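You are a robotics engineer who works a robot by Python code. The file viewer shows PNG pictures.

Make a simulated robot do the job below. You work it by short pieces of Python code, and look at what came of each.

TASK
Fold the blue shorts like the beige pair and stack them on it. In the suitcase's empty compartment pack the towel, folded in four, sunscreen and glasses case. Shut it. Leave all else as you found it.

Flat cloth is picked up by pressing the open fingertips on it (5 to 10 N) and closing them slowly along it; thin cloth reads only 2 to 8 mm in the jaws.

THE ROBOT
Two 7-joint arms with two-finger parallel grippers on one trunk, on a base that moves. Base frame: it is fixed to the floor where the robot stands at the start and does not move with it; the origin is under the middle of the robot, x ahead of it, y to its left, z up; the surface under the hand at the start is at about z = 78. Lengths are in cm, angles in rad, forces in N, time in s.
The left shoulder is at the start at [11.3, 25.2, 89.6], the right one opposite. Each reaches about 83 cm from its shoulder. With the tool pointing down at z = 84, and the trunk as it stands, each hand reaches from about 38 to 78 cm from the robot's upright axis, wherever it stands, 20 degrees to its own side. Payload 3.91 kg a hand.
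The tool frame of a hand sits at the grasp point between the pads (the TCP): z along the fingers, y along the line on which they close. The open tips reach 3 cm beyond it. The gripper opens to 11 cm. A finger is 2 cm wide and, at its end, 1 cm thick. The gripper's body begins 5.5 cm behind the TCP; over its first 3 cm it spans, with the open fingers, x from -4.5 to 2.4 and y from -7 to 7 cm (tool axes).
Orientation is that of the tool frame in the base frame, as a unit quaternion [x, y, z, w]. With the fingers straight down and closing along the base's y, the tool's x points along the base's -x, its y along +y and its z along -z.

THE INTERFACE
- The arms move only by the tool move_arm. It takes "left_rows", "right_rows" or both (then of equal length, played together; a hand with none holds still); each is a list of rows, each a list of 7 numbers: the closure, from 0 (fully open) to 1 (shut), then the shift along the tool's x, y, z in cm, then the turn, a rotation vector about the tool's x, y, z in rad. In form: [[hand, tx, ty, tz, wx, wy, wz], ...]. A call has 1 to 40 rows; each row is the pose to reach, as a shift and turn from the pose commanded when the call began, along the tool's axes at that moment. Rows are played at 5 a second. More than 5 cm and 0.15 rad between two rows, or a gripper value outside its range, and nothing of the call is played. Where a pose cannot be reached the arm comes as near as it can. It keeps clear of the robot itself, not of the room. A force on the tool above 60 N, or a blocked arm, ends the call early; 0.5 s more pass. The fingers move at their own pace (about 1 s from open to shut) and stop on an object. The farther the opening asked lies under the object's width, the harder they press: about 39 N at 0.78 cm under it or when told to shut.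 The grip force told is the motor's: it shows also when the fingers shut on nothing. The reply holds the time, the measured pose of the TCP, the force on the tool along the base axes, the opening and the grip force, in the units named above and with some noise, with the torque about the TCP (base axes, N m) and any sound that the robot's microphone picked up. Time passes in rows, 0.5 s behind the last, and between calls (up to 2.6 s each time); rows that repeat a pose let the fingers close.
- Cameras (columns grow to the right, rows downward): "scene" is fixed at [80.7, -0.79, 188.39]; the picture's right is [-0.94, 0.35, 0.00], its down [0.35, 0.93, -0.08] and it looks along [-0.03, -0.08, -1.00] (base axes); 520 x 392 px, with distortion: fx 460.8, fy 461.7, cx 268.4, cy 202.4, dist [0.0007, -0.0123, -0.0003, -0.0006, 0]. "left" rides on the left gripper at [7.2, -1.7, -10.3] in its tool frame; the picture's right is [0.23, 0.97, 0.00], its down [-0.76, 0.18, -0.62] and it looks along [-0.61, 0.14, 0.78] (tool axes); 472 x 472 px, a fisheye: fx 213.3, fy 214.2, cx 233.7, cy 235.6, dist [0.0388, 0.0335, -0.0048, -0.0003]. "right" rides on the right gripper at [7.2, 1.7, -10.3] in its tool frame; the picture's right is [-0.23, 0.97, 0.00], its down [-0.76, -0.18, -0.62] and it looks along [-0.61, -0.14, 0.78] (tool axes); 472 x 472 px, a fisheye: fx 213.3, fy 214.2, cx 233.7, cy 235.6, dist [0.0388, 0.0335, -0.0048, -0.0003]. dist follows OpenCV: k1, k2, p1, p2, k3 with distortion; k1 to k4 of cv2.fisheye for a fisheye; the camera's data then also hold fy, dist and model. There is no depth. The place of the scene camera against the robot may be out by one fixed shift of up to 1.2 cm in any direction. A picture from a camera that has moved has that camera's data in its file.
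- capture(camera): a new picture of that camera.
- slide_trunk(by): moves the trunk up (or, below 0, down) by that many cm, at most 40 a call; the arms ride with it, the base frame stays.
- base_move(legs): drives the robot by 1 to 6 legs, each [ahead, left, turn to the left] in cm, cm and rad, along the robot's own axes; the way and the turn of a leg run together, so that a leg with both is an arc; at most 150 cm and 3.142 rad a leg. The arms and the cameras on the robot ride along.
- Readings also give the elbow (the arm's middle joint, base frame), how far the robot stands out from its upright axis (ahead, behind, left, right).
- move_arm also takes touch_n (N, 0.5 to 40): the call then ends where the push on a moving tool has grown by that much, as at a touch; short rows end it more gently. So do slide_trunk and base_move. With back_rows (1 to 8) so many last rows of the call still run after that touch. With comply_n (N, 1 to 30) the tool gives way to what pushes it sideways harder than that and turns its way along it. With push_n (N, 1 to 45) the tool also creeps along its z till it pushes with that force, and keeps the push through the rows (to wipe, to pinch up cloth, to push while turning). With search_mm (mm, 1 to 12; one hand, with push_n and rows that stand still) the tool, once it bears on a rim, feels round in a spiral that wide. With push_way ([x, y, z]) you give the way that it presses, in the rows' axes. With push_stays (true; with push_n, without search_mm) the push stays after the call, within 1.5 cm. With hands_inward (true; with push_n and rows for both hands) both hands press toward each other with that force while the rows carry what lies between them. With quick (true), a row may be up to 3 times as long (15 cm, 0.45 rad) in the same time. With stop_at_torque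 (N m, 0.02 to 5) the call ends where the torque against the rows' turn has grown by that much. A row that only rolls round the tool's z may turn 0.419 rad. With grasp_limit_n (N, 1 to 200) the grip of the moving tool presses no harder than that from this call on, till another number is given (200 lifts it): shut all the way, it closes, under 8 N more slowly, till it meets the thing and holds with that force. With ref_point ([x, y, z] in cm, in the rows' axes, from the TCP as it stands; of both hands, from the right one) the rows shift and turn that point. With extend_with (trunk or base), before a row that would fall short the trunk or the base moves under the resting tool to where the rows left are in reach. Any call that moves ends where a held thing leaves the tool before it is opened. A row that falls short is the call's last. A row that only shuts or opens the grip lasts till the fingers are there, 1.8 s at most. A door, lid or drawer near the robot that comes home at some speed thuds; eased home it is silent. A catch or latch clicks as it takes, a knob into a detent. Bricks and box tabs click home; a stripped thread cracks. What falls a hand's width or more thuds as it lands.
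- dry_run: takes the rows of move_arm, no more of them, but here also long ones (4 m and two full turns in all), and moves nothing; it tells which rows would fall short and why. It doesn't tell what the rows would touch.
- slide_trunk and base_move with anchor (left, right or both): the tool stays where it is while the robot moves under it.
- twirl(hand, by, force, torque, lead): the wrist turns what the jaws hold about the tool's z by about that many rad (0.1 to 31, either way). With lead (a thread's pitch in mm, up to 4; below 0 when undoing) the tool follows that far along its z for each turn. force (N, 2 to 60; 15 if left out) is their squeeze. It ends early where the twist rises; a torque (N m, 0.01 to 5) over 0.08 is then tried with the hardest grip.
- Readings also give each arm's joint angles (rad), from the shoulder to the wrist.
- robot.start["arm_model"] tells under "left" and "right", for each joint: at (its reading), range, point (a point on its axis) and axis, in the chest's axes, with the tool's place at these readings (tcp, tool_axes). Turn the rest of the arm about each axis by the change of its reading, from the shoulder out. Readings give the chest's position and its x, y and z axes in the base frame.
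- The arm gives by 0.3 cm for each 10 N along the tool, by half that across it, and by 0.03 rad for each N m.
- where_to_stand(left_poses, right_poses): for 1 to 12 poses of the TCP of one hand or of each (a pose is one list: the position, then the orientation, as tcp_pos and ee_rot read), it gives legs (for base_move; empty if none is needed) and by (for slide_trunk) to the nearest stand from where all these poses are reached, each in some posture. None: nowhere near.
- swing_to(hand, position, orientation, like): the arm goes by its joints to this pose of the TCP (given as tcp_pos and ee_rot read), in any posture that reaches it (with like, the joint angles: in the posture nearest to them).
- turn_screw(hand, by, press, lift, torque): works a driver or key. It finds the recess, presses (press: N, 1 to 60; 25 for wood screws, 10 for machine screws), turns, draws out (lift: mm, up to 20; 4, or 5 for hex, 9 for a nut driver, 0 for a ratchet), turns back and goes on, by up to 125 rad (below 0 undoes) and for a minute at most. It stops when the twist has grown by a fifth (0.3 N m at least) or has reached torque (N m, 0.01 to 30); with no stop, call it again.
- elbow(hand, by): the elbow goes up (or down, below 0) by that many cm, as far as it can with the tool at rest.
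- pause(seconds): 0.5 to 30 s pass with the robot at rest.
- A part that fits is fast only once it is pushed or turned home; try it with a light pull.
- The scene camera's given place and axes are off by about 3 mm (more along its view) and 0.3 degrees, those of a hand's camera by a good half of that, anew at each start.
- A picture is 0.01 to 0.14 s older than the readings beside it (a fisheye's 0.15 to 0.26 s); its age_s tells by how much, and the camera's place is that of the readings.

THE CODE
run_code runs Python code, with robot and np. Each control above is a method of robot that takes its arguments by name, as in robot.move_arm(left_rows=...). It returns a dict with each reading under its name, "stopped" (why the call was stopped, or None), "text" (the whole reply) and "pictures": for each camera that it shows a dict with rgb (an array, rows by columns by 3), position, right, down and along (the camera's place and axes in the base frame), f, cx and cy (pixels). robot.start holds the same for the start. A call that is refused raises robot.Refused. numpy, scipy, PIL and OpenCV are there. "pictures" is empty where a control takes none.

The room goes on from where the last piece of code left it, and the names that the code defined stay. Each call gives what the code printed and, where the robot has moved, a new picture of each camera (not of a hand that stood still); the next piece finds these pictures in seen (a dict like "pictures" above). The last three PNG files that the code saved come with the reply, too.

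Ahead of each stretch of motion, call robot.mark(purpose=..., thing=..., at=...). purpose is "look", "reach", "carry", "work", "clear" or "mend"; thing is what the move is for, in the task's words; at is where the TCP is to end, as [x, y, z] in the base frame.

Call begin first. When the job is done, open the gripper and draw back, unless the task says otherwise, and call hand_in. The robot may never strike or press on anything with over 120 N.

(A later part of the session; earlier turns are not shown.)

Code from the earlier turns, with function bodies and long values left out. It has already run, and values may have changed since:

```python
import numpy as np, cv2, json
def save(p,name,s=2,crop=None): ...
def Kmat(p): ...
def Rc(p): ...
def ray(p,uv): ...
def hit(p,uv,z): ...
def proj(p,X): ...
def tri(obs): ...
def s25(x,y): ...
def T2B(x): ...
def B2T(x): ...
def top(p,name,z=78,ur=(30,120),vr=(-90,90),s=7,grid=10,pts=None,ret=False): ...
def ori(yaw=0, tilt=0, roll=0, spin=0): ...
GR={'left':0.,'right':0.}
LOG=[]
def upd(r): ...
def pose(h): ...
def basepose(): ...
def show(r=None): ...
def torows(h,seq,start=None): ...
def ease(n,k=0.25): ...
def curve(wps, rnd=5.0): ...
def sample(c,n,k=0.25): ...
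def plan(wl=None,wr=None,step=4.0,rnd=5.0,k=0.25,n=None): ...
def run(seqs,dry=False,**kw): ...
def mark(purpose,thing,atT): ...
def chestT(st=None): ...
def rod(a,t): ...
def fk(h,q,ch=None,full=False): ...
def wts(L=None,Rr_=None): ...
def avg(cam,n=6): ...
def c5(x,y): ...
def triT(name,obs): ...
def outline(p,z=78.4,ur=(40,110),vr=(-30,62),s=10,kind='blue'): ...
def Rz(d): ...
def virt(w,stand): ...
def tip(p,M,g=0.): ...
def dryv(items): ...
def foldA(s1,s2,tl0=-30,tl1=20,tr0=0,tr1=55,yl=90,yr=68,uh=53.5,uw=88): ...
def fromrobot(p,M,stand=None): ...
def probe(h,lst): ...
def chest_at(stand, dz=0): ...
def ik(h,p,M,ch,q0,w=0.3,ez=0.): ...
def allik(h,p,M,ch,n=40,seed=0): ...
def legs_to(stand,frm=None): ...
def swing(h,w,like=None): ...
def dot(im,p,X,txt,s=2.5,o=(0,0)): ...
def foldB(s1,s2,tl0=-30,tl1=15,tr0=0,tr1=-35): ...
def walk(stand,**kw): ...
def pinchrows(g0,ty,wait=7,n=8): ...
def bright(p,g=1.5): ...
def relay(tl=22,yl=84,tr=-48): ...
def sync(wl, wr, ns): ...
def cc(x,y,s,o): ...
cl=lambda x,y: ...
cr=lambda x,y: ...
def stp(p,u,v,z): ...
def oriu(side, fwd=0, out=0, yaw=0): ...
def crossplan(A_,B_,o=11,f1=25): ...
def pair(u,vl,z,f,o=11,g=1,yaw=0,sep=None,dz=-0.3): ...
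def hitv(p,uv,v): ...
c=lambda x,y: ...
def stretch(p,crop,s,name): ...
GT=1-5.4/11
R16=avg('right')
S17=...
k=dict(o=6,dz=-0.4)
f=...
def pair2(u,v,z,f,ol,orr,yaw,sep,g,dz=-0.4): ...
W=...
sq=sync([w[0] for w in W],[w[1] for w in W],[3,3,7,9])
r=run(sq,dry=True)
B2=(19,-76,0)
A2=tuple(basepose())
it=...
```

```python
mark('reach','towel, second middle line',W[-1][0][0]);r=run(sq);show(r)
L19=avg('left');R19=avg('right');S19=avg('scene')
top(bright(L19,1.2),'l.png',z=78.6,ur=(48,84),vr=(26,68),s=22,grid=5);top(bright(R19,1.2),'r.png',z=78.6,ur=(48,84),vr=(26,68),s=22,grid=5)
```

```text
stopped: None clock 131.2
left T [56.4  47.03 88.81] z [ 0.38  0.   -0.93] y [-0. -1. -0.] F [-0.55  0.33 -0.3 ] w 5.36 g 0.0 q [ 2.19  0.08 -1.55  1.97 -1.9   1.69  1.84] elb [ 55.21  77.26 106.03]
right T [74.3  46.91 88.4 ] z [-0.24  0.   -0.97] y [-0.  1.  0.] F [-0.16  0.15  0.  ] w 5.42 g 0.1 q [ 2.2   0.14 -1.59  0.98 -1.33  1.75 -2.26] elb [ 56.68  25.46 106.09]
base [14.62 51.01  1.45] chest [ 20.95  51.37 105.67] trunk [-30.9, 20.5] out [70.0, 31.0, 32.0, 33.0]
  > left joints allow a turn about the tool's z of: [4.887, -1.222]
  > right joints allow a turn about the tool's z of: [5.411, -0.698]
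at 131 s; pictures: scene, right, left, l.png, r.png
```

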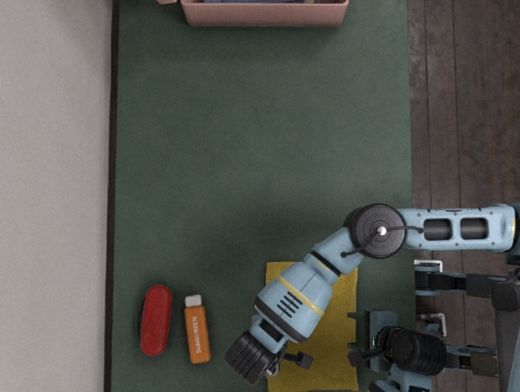

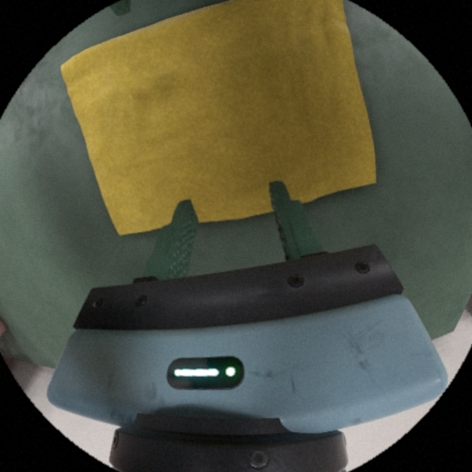

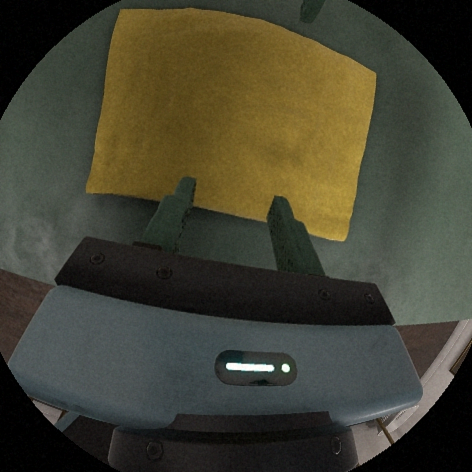

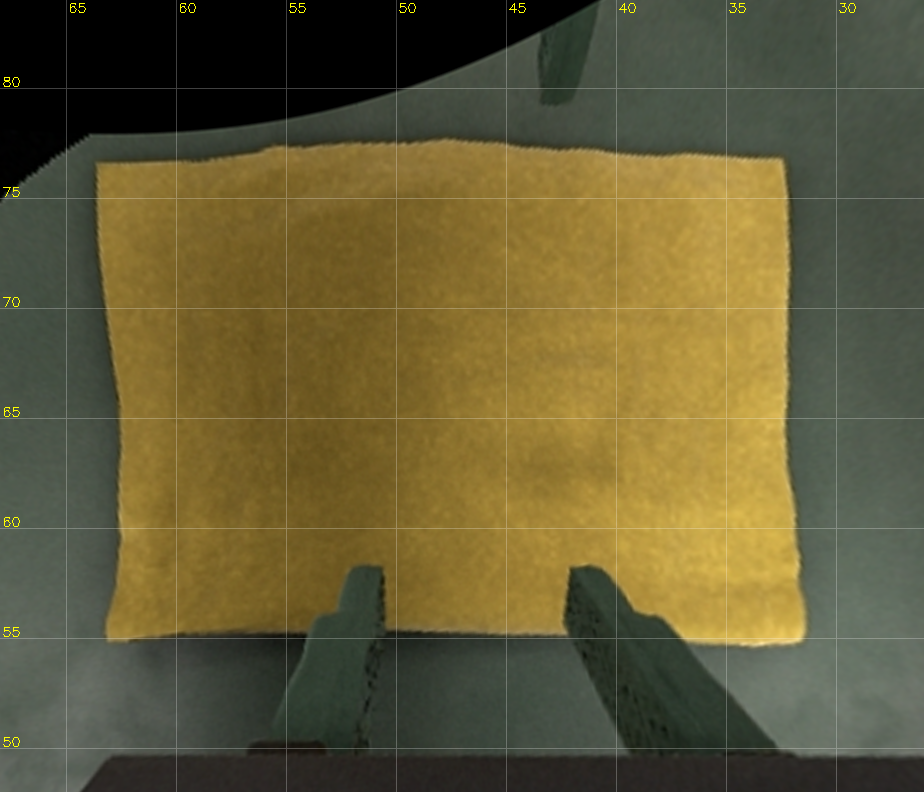

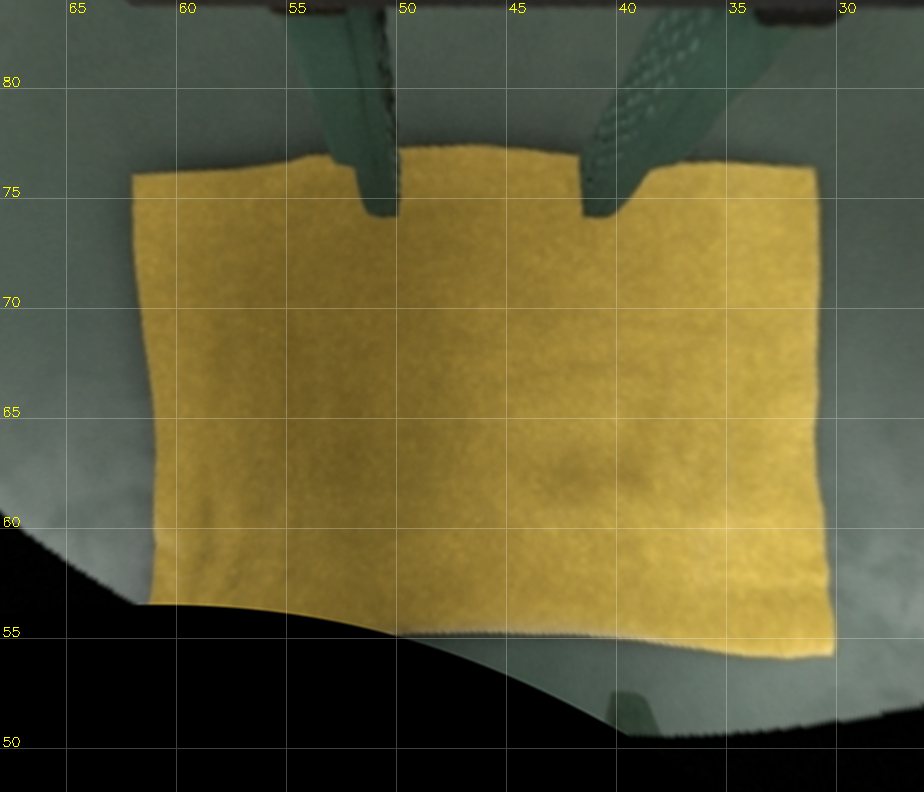

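```python
wl=[tip([57.9,47.3,80.4],oriu(90,0,23,90),GT)];wr=[tip([73.0,46.2,79.9],oriu(-90,0,-15,90),GT)]
sq=plan(wl=wl,wr=wr,n=5);r=run(sq,dry=True)
if 'every row' in r['text']:
    mark('reach','towel',wl[-1][0]);r=run(sq);show(r)
    mark('work','pinch the towel',[57.2,47.3,81.7])
    r=upd(robot.move_arm(left_rows=pinchrows(GT,0,wait=6,n=8),right_rows=pinchrows(GT,0,wait=6,n=8),push_n=8));GR['left']=GR['right']=1.;show(r)
    TP={}
    for h in('left','right'):
        p,M=pose(h);TP[h]=p+3*M[:,2];print(h,'tip',TP[h])
```

```text
every row is in reach
stopped: None clock 132.6
left T [56.68 47.33 83.1 ] z [ 0.39 -0.   -0.92] y [ 0.   -1.    0.01] F [-0.5  -0.08  0.4 ] w 5.36 g 0.1 q [ 2.1   0.09 -1.65  1.98 -2.03  1.63  1.87] elb [ 55.22  77.57 102.6 ]
right T [73.73 46.2  82.77] z [-0.26 -0.   -0.97] y [-0.  1. -0.] F [-0.57  0.11  0.1 ] w 5.42 g 0.0 q [ 2.11  0.17 -1.62  1.   -1.37  1.68 -2.27] elb [ 56.68  24.69 103.09]
base [14.62 51.01  1.45] chest [ 20.95  51.38 105.67] trunk [-30.9, 20.5] out [70.0, 32.0, 32.0, 34.0]
  > left joints allow a turn about the tool's z of: [5.061, -1.396]
  > right joints allow a turn about the tool's z of: [5.585, -0.698]
stopped: None clock 136.9
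left T [57.36 47.28 81.91] z [ 0.39 -0.01 -0.92] y [-0.   -1.    0.01] F [ 0.14 -0.38  9.2 ] w 0.79 g 34.7 q [ 2.08  0.1  -1.67  1.95 -2.07  1.6   1.84] elb [ 55.16  77.77 101.78]
right T [73.35 46.16 81.56] z [-0.26 -0.   -0.96] y [-0.  1. -0.] F [-0.61 -1.82  8.7 ] w 0.92 g 34.5 q [ 2.09  0.17 -1.62  1.02 -1.39  1.66 -2.26] elb [ 56.63  24.48 102.42]
base [14.62 51.01  1.45] chest [ 20.84  51.37 105.66] trunk [-30.9, 20.5] out [69.0, 32.0, 32.0, 34.0]
  > left joints allow a turn about the tool's z of: [5.061, -1.396]
  > right joints allow a turn about the tool's z of: [5.411, -0.698]
left tip [58.53 47.25 79.15]
right tip [72.56 46.14 78.67]
at 137 s; pictures: scene, right, left
```

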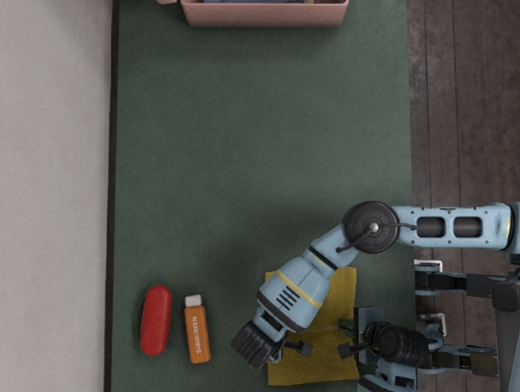

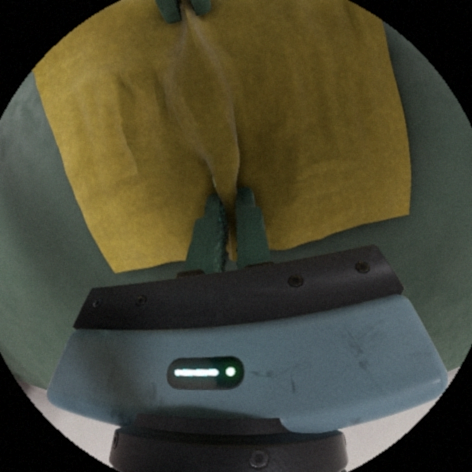

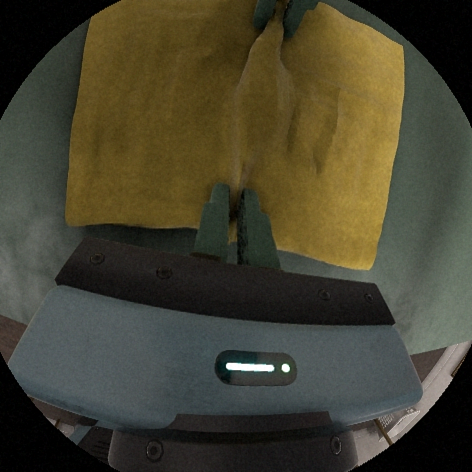

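```python
c0=(TP['left']+TP['right'])/2
def p2(u,v,z,f,ol,orr,yaw,sep,dv=0.):
    l,r_=pair2(u,v,z,f,ol,orr,yaw,sep,1,-0.45);l[0][1]+=dv/2;r_[0][1]-=dv/2;return l,r_
W=[p2(c0[0],c0[1],85,0,23,15,90,13.95,1.1),p2(c0[0],c0[1],95,2,22,16,85,13.9,1.0),p2(69,49,103,10,21,18,45,13.9,0.4),p2(74,51.5,107,18,19,19,0,13.9,0.2)]
sq=sync([w[0] for w in W],[w[1] for w in W],[5,5,8,9]);r=run(sq,dry=True)
if 'every row' in r['text']:
    mark('work','fold the towel in four',W[-1][0][0]);r=run(sq);show(r)
```

```text
every row is in reach
stopped: None clock 142.9
left T [ 73.17  59.37 109.39] z [ 0.3  -0.31 -0.9 ] y [-0.95  0.   -0.31] F [-0.16  0.15 -0.3 ] w 0.7 g 31.1 q [ 2.36  0.41 -1.2   1.45 -1.53  1.6  -0.56] elb [ 52.27  88.1  112.3 ]
right T [ 73.04  43.47 108.77] z [ 0.29  0.33 -0.9 ] y [0.95 0.   0.31] F [-0.44  0.05 -0.3 ] w 0.76 g 28.8 q [ 2.55  0.54 -1.5   1.54 -1.33  1.4  -0.54] elb [ 51.46  12.54 116.5 ]
base [14.62 51.01  1.45] chest [ 20.93  51.39 105.75] trunk [-30.9, 20.5] out [63.0, 31.0, 44.0, 46.0]
  > left joints allow a turn about the tool's z of: [2.443, -3.491]
  > right joints allow a turn about the tool's z of: [3.665, -2.443]
at 143 s; pictures: scene, right, left
```

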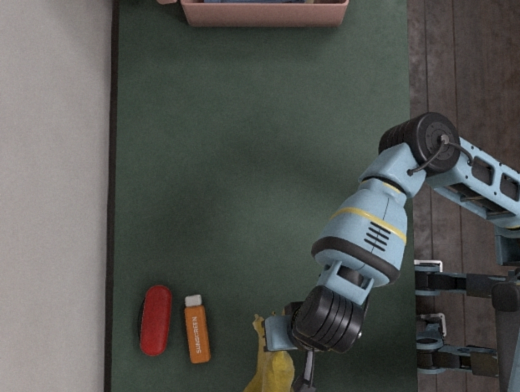

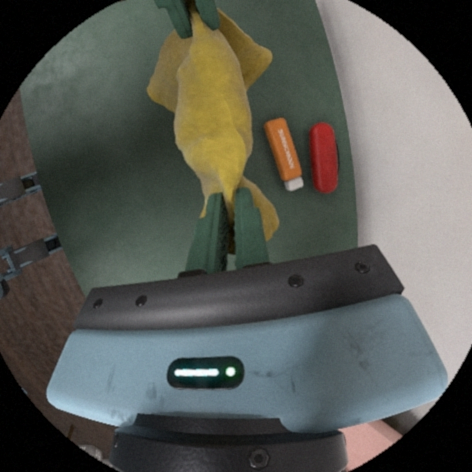

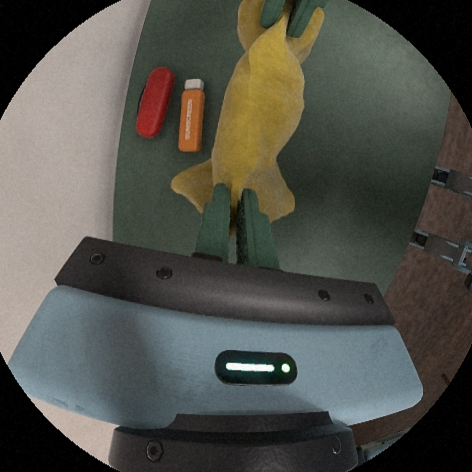

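```python
L20=avg('left');R20=avg('right')
save(bright(L20,1.2),'l.png',4,(140,0,350,260));save(bright(R20,1.2),'r.png',4,(120,0,330,270))
triT('left far corner',[(L20,(171,183)),(R20,(272,57))]);triT('left near corner',[(L20,(294,205)),(R20,(147,92))])
triT('right far corner',[(L20,(239,12)),(R20,(279,225))])
```

```text
left far corner [85.71 60.37 94.84] [0.11, 0.11]
left near corner [68.76 59.68 90.73] [0.03, 0.03]
right far corner [ 79.28  39.77 100.67] [0.03, 0.03]
at 144 s; pictures: l.png, r.png
```

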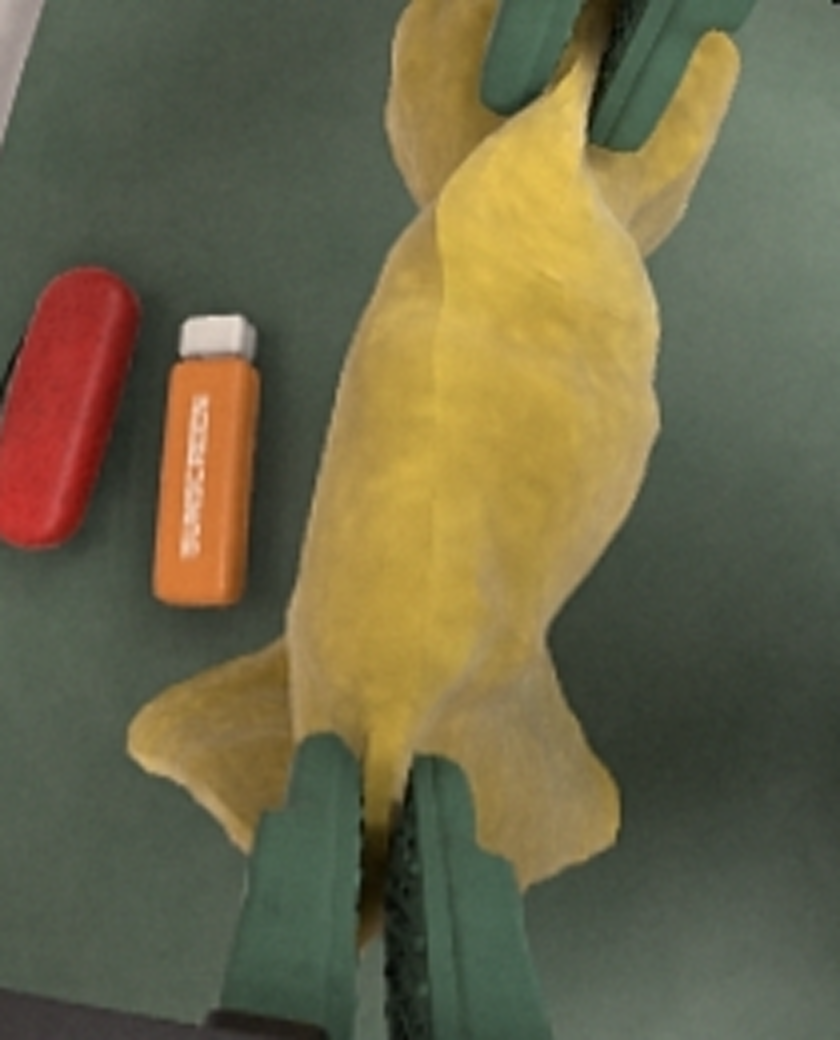

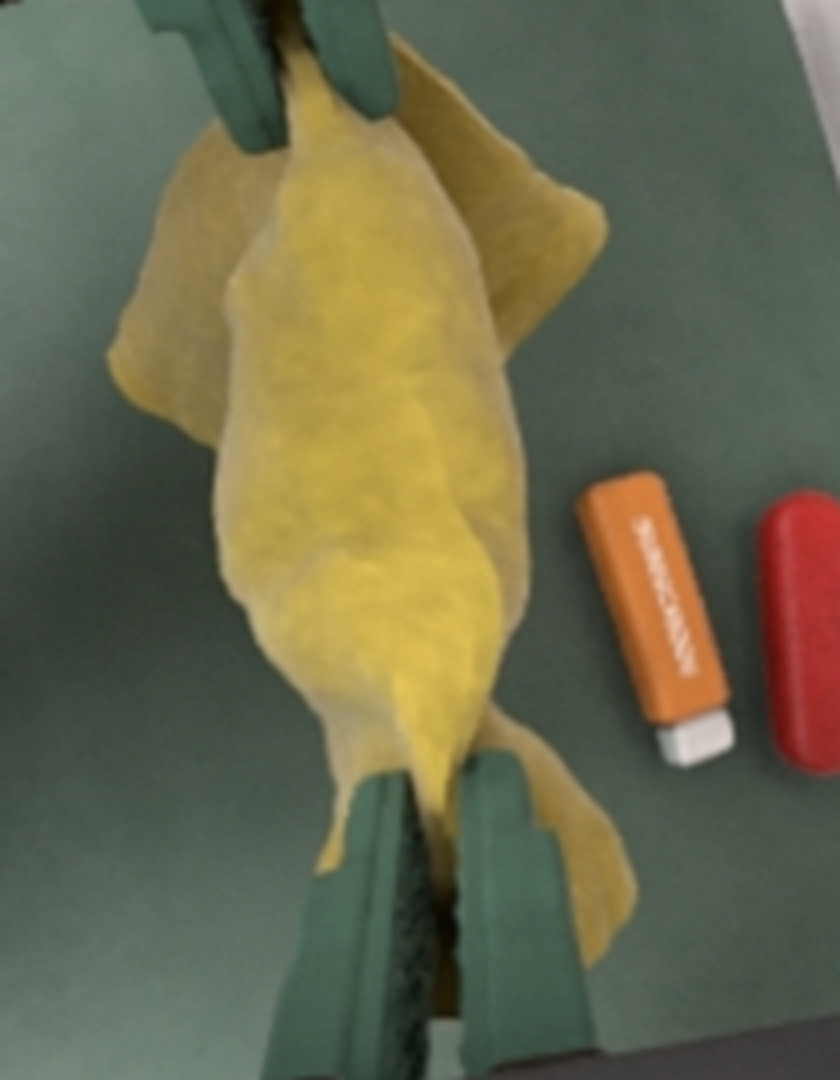

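```python
mark('carry','towel',[78,-68,109.4])
r=walk((18.5,-74.5,0));show(r)
```

```text
stopped: None clock 154.8
left T [ 74.75 -70.99 109.44] z [ 0.26 -0.34 -0.9 ] y [-0.95  0.08 -0.3 ] F [0.14 0.48 0.1 ] w 0.7 g 31.4 q [ 2.36  0.4  -1.2   1.44 -1.52  1.61 -0.57] elb [ 56.05 -40.88 112.31]
right T [ 73.32 -86.77 108.81] z [ 0.32  0.3  -0.9 ] y [ 0.95 -0.08  0.31] F [-0.47 -0.17 -0.5 ] w 0.76 g 28.8 q [ 2.55  0.54 -1.5   1.54 -1.34  1.4  -0.54] elb [  49.44 -116.04  116.57]
base [ 15.7  -74.5   -2.56] chest [ 21.98 -74.95 105.76] trunk [-30.8, 20.6] out [63.0, 31.0, 43.0, 46.0]
at 155 s; pictures: scene, right, left
```

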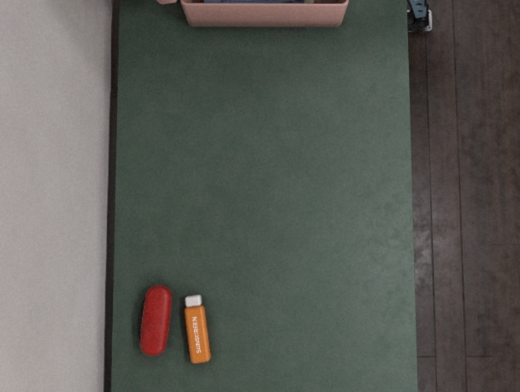

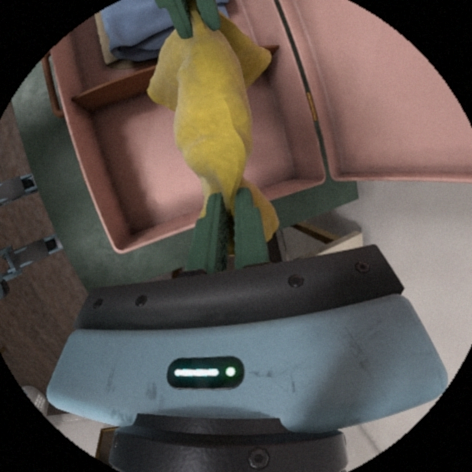

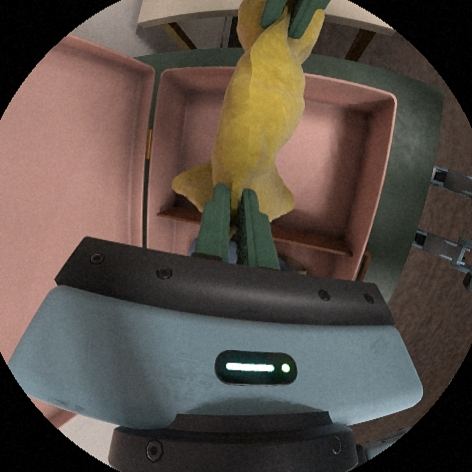

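```python
L21=avg('left');R21=avg('right')
top(L21,'l.png',z=88.2,ur=(52,102),vr=(-98,-55),s=20,grid=5);top(R21,'r.png',z=88.2,ur=(52,102),vr=(-98,-55),s=20,grid=5)
triT('rim front right',[(L21,(396,94)),(R21,(118,251))]);triT('rim back right',[(L21,(161,71)),(R21,(325,180))])
triT('div top back',[(L21,(157,214)),(R21,(278,46))]);triT('div top front',[(L21,(354,256)),(R21,(72,99))])
save(R21,'r2.png',5,(30,0,240,130))
```

```text
rim front right [ 57.86 -90.09  89.31] [0.19, 0.19]
rim back right [ 97.95 -91.76  84.85] [0.26, 0.26]
div top back [ 97.88 -62.13  81.2 ] [0.15, 0.15]
div top front [ 56.6  -62.6   82.96] [0.52, 0.52]
at 155 s; pictures: l.png, r.png, r2.png
```

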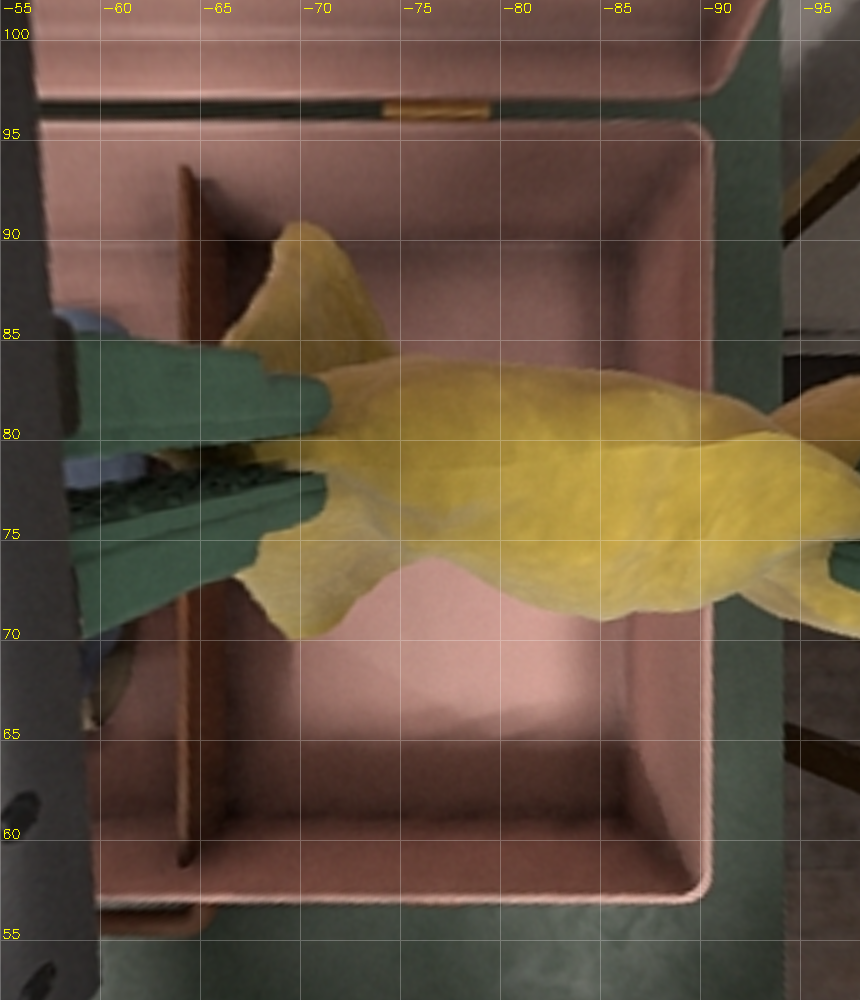

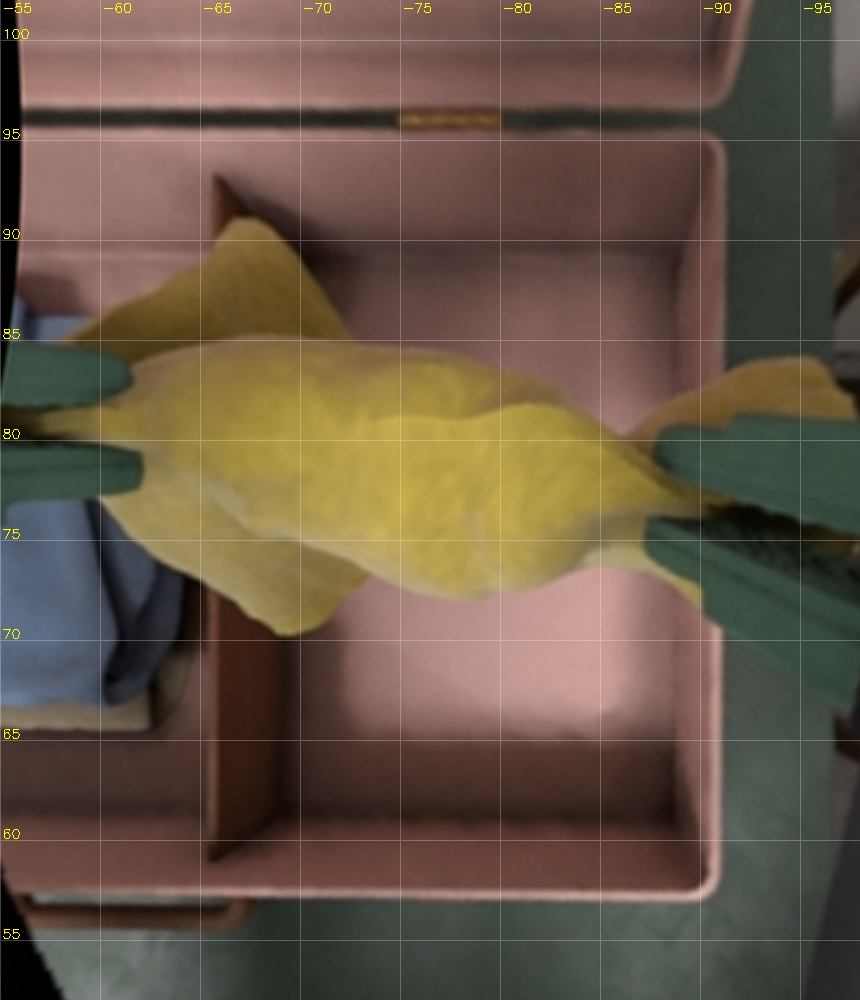

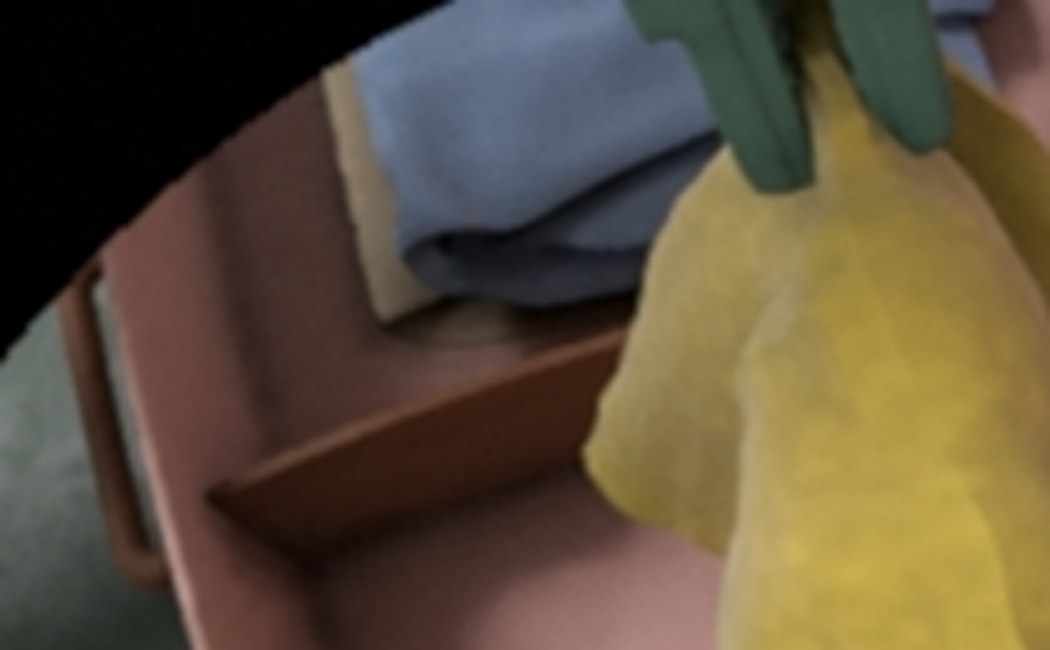

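```python
VC=-76.0
W=[p2(80,VC,103,19,21,17,0,13.9,0.2),p2(84.5,VC,96,20,22,16,0,13.9,0.2),p2(81.5,VC,93.8,19,22,16,0,13.9,0.2),p2(74.5,VC,92.3,16,23,15,0,13.9,0.2),p2(71.5,VC,89,12,24,14,0,13.9,0.2)]
sq=sync([w[0] for w in W],[w[1] for w in W],[5,5,3,4,3]);r=run(sq,dry=True)
if 'every row' in r['text']:
    mark('carry','towel into the empty compartment',W[-1][0][0]);r=run(sq);show(r)
    L22=avg('left');R22=avg('right')
    save(bright(L22,1.3),'l.png',3.5,(70,0,400,280));save(bright(R22,1.3),'r.png',3.5,(70,0,400,280))
```

```text
every row is in reach
stopped: None clock 160.0
left T [ 70.91 -67.84  91.68] z [ 0.19 -0.41 -0.89] y [-0.98  0.   -0.21] F [ 0.12  0.26 -0.4 ] w 0.7 g 31.1 q [ 2.    0.65 -1.26  1.83 -1.66  1.35 -0.42] elb [ 53.71 -33.35 101.51]
right T [ 70.84 -83.86  91.44] z [ 0.2   0.24 -0.95] y [0.98 0.   0.21] F [-0.81 -0.41  0.2 ] w 0.76 g 28.9 q [ 2.33  0.51 -1.66  1.72 -1.51  1.24 -0.43] elb [  51.85 -115.39  109.79]
base [ 15.7  -74.52  -2.56] chest [ 21.96 -75.01 105.76] trunk [-30.8, 20.6] out [60.0, 31.0, 50.0, 45.0]
  > left joints allow a turn about the tool's z of: [2.443, -3.665]
  > right joints allow a turn about the tool's z of: [3.491, -2.443]
at 160 s; pictures: scene, right, left, l.png, r.png
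```

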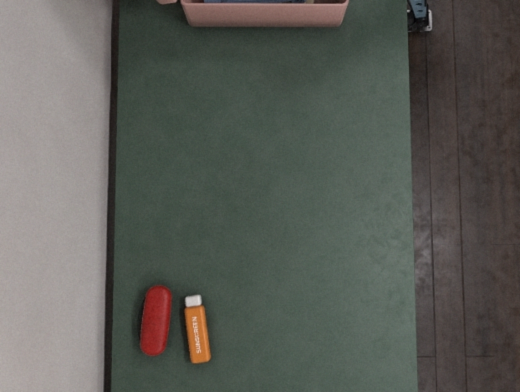

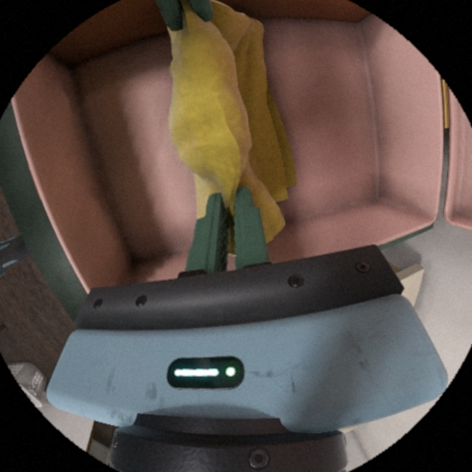

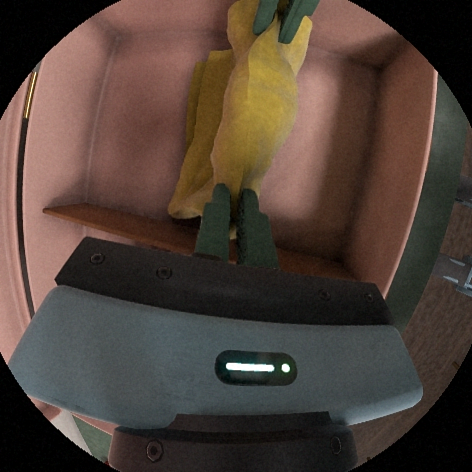

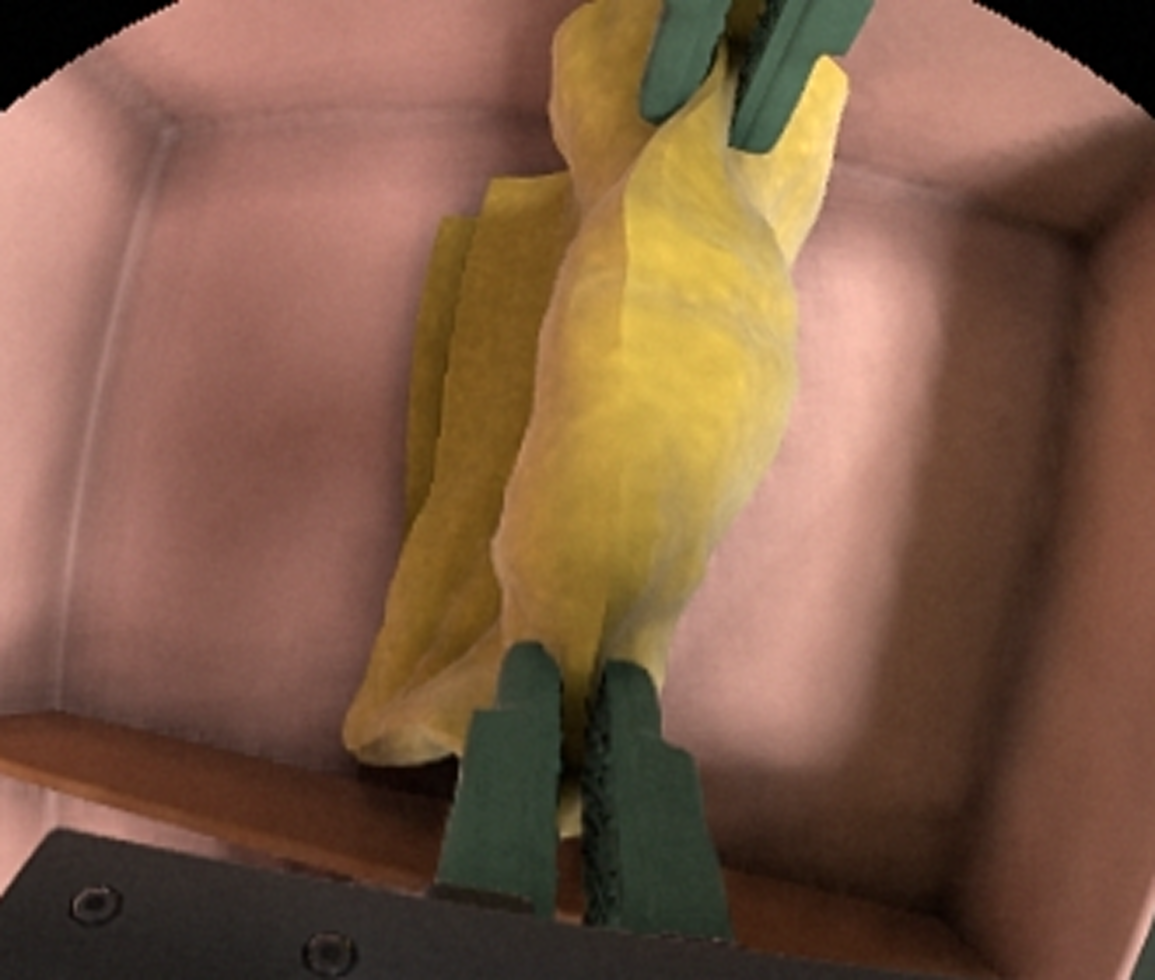

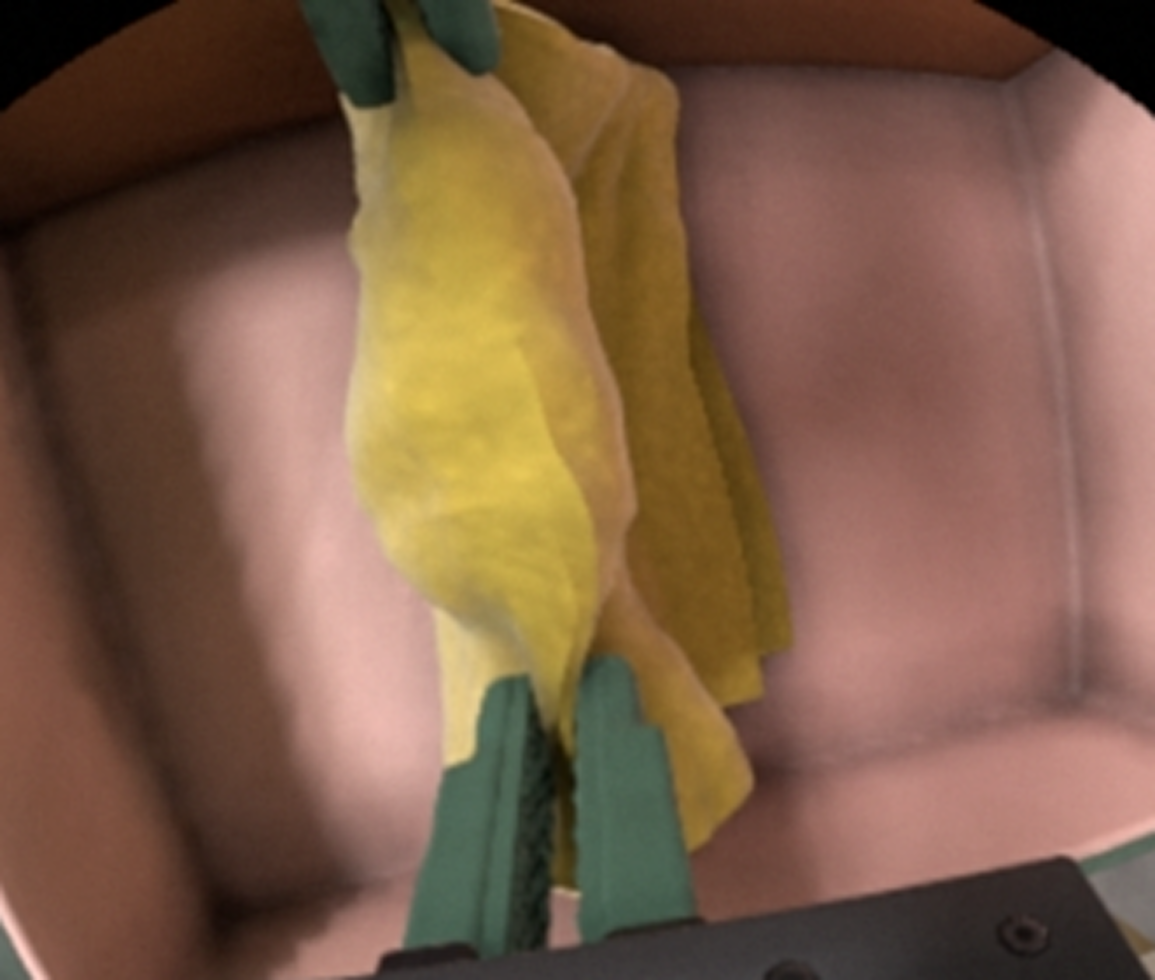

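```python
W=[p2(68.6,-76.3,85.6,7,25,12.5,0,13.9,0.2),p2(66.1,-76.5,82.8,2,26,11.5,0,13.9,0.2)]
sq=sync([w[0] for w in W],[w[1] for w in W],[4,5]);r=run(sq,dry=True)
if 'every row' in r['text']:
    mark('carry','towel into the empty compartment',W[-1][0][0]);r=run(sq);show(r)
    L23=avg('left');R23=avg('right')
    save(bright(L23,1.3),'l.png',3.5,(50,0,380,280));save(bright(R23,1.3),'r.png',3.5,(90,0,420,280))
```

```text
every row is in reach
stopped: None clock 162.4
left T [ 66.04 -68.09  85.54] z [ 0.03 -0.44 -0.9 ] y [-1.   -0.01 -0.03] F [ 0.73  0.06 -0.2 ] w 0.68 g 29.9 q [ 1.89  0.69 -1.31  1.92 -1.61  1.29 -0.36] elb [ 52.39 -32.11  98.3 ]
right T [ 66.07 -84.13  85.22] z [ 0.03  0.2  -0.98] y [ 1.   -0.    0.03] F [-0.29  0.21 -0.1 ] w 0.74 g 28.1 q [ 2.24  0.52 -1.71  1.79 -1.48  1.26 -0.36] elb [  52.06 -115.63  106.9 ]
base [ 15.7  -74.52  -2.56] chest [ 21.96 -74.99 105.79] trunk [-30.8, 20.6] out [56.0, 31.0, 51.0, 45.0]
  > left joints allow a turn about the tool's z of: [2.618, -3.316]
  > right joints allow a turn about the tool's z of: [3.316, -2.618]
at 163 s; pictures: scene, right, left, l.png, r.png
```

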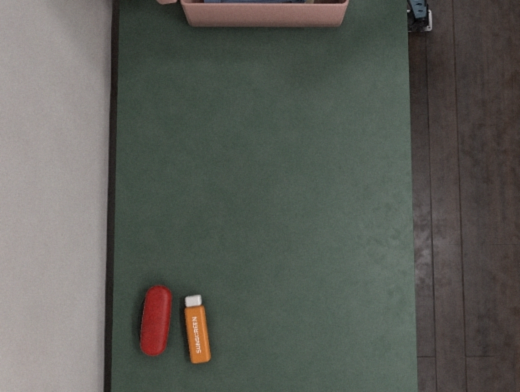

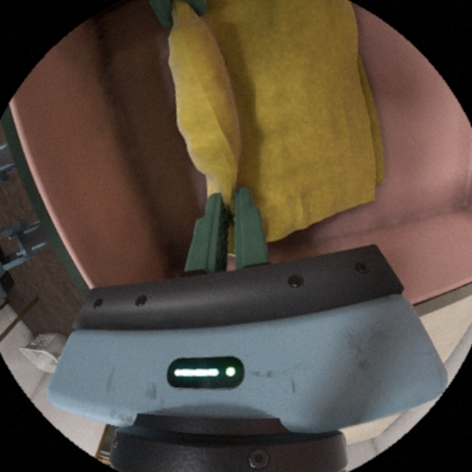

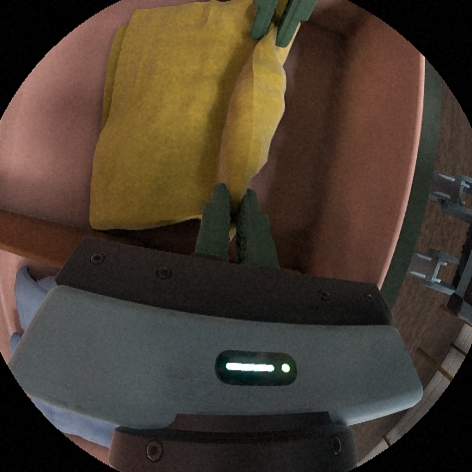

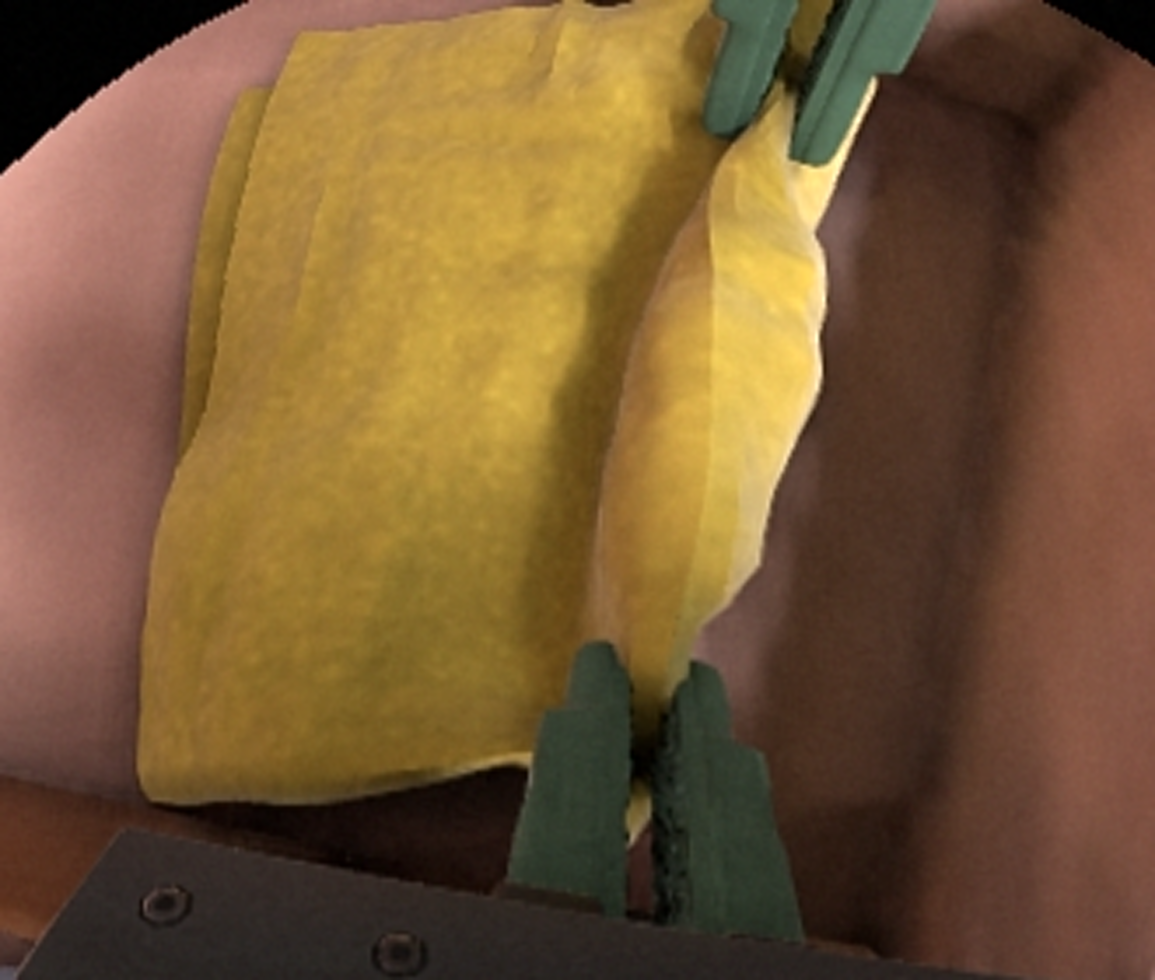

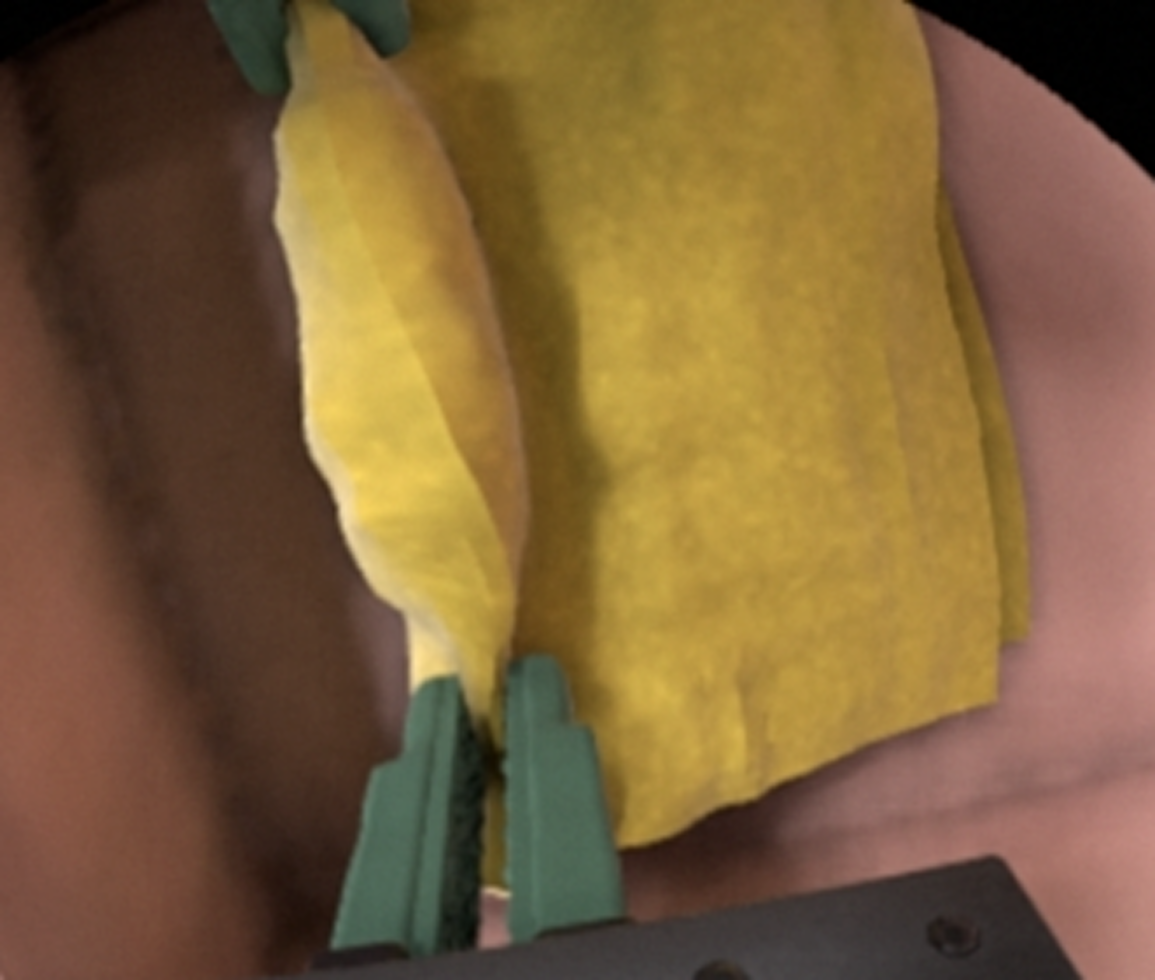

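```python
show()
for i,r in enumerate(LOG): print(i,r['clock'],r['robot x, y, heading'],list(r['pictures'].keys()),end=' | ')
save(bright(S17,1.2),'s.png',9,(125,270,230,375));save(bright(R16,1.4),'r.png',8,(360,75,470,210));save(bright(L20,1.3),'l.png',10,(125,55,220,165))
```

```text
left T [ 66.04 -68.09  85.54] z [ 0.03 -0.44 -0.9 ] y [-1.   -0.01 -0.03] F [ 0.73  0.06 -0.2 ] w 0.68 g 29.9 q [ 1.89  0.69 -1.31  1.92 -1.61  1.29 -0.36] elb [ 52.39 -32.11  98.3 ]
right T [ 66.07 -84.13  85.22] z [ 0.03  0.2  -0.98] y [ 1.   -0.    0.03] F [-0.29  0.21 -0.1 ] w 0.74 g 28.1 q [ 2.24  0.52 -1.71  1.79 -1.48  1.26 -0.36] elb [  52.06 -115.63  106.9 ]
base [ 15.7  -74.52  -2.56] chest [ 21.96 -74.99 105.79] trunk [-30.8, 20.6] out [56.0, 31.0, 51.0, 45.0]
0 2.4 [-0.13, -0.08, 0.0] [] | 1 5.4 [-0.13, -0.08, 0.0] [] | 2 12.6 [-0.13, -0.08, 0.0] [] | 3 17.9 [-0.13, -0.08, 0.0] [] | 4 19.9 [20.62, -6.59, 0.31] [] | 5 21.9 [20.66, -6.6, 0.31] [] | 6 25.6 [20.66, -6.6, 0.31] [] | 7 28.9 [20.66, -6.6, 0.31] [] | 8 31.9 [9.14, -36.58, 0.31] [] | 9 36.9 [9.14, -36.6, 0.31] [] | 10 41.3 [9.14, -36.6, 0.31] [] | 11 45.3 [9.14, -36.61, 0.31] [] | 12 51.2 [9.14, -36.6, 0.31] [] | 13 53.6 [15.04, -19.84, -0.344] [] | 14 57.5 [15.05, -19.82, -0.344] [] | 15 58.8 [15.05, -19.82, -0.344] [] | 16 67.8 [15.05, -19.82, -0.344] [] | 17 69.7 [15.05, -19.82, -0.344] [] | 18 74.4 [15.05, -19.82, -0.344] [] | 19 80.6 [3.11, -51.8, -0.351] [] | 20 86.6 [3.1, -51.81, -0.351] [] | 21 89.8 [3.11, -51.81, -0.351] [] | 22 93.1 [3.1, -51.81, -0.351] [] | 23 102.2 [31.41, 42.76, -0.329] [] | 24 104.7 [31.41, 42.77, -0.329] [] | 25 113.2 [31.41, 42.77, -0.329] [] | 26 118.3 [31.41, 42.77, -0.329] [] | 27 126.1 [31.41, 42.77, -0.329] [] | 28 131.2 [31.41, 42.77, -0.329] [] | 29 132.6 [31.41, 42.77, -0.329]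 [] | 30 136.9 [31.41, 42.77, -0.329] [] | 31 142.9 [31.41, 42.77, -0.329] [] | 32 154.8 [-11.12, -75.32, -0.399] [] | 33 160.0 [-11.13, -75.34, -0.399] [] | 34 162.4 [-11.13, -75.34, -0.399] [] |
at 163 s; pictures: s.png, r.png, l.png
```

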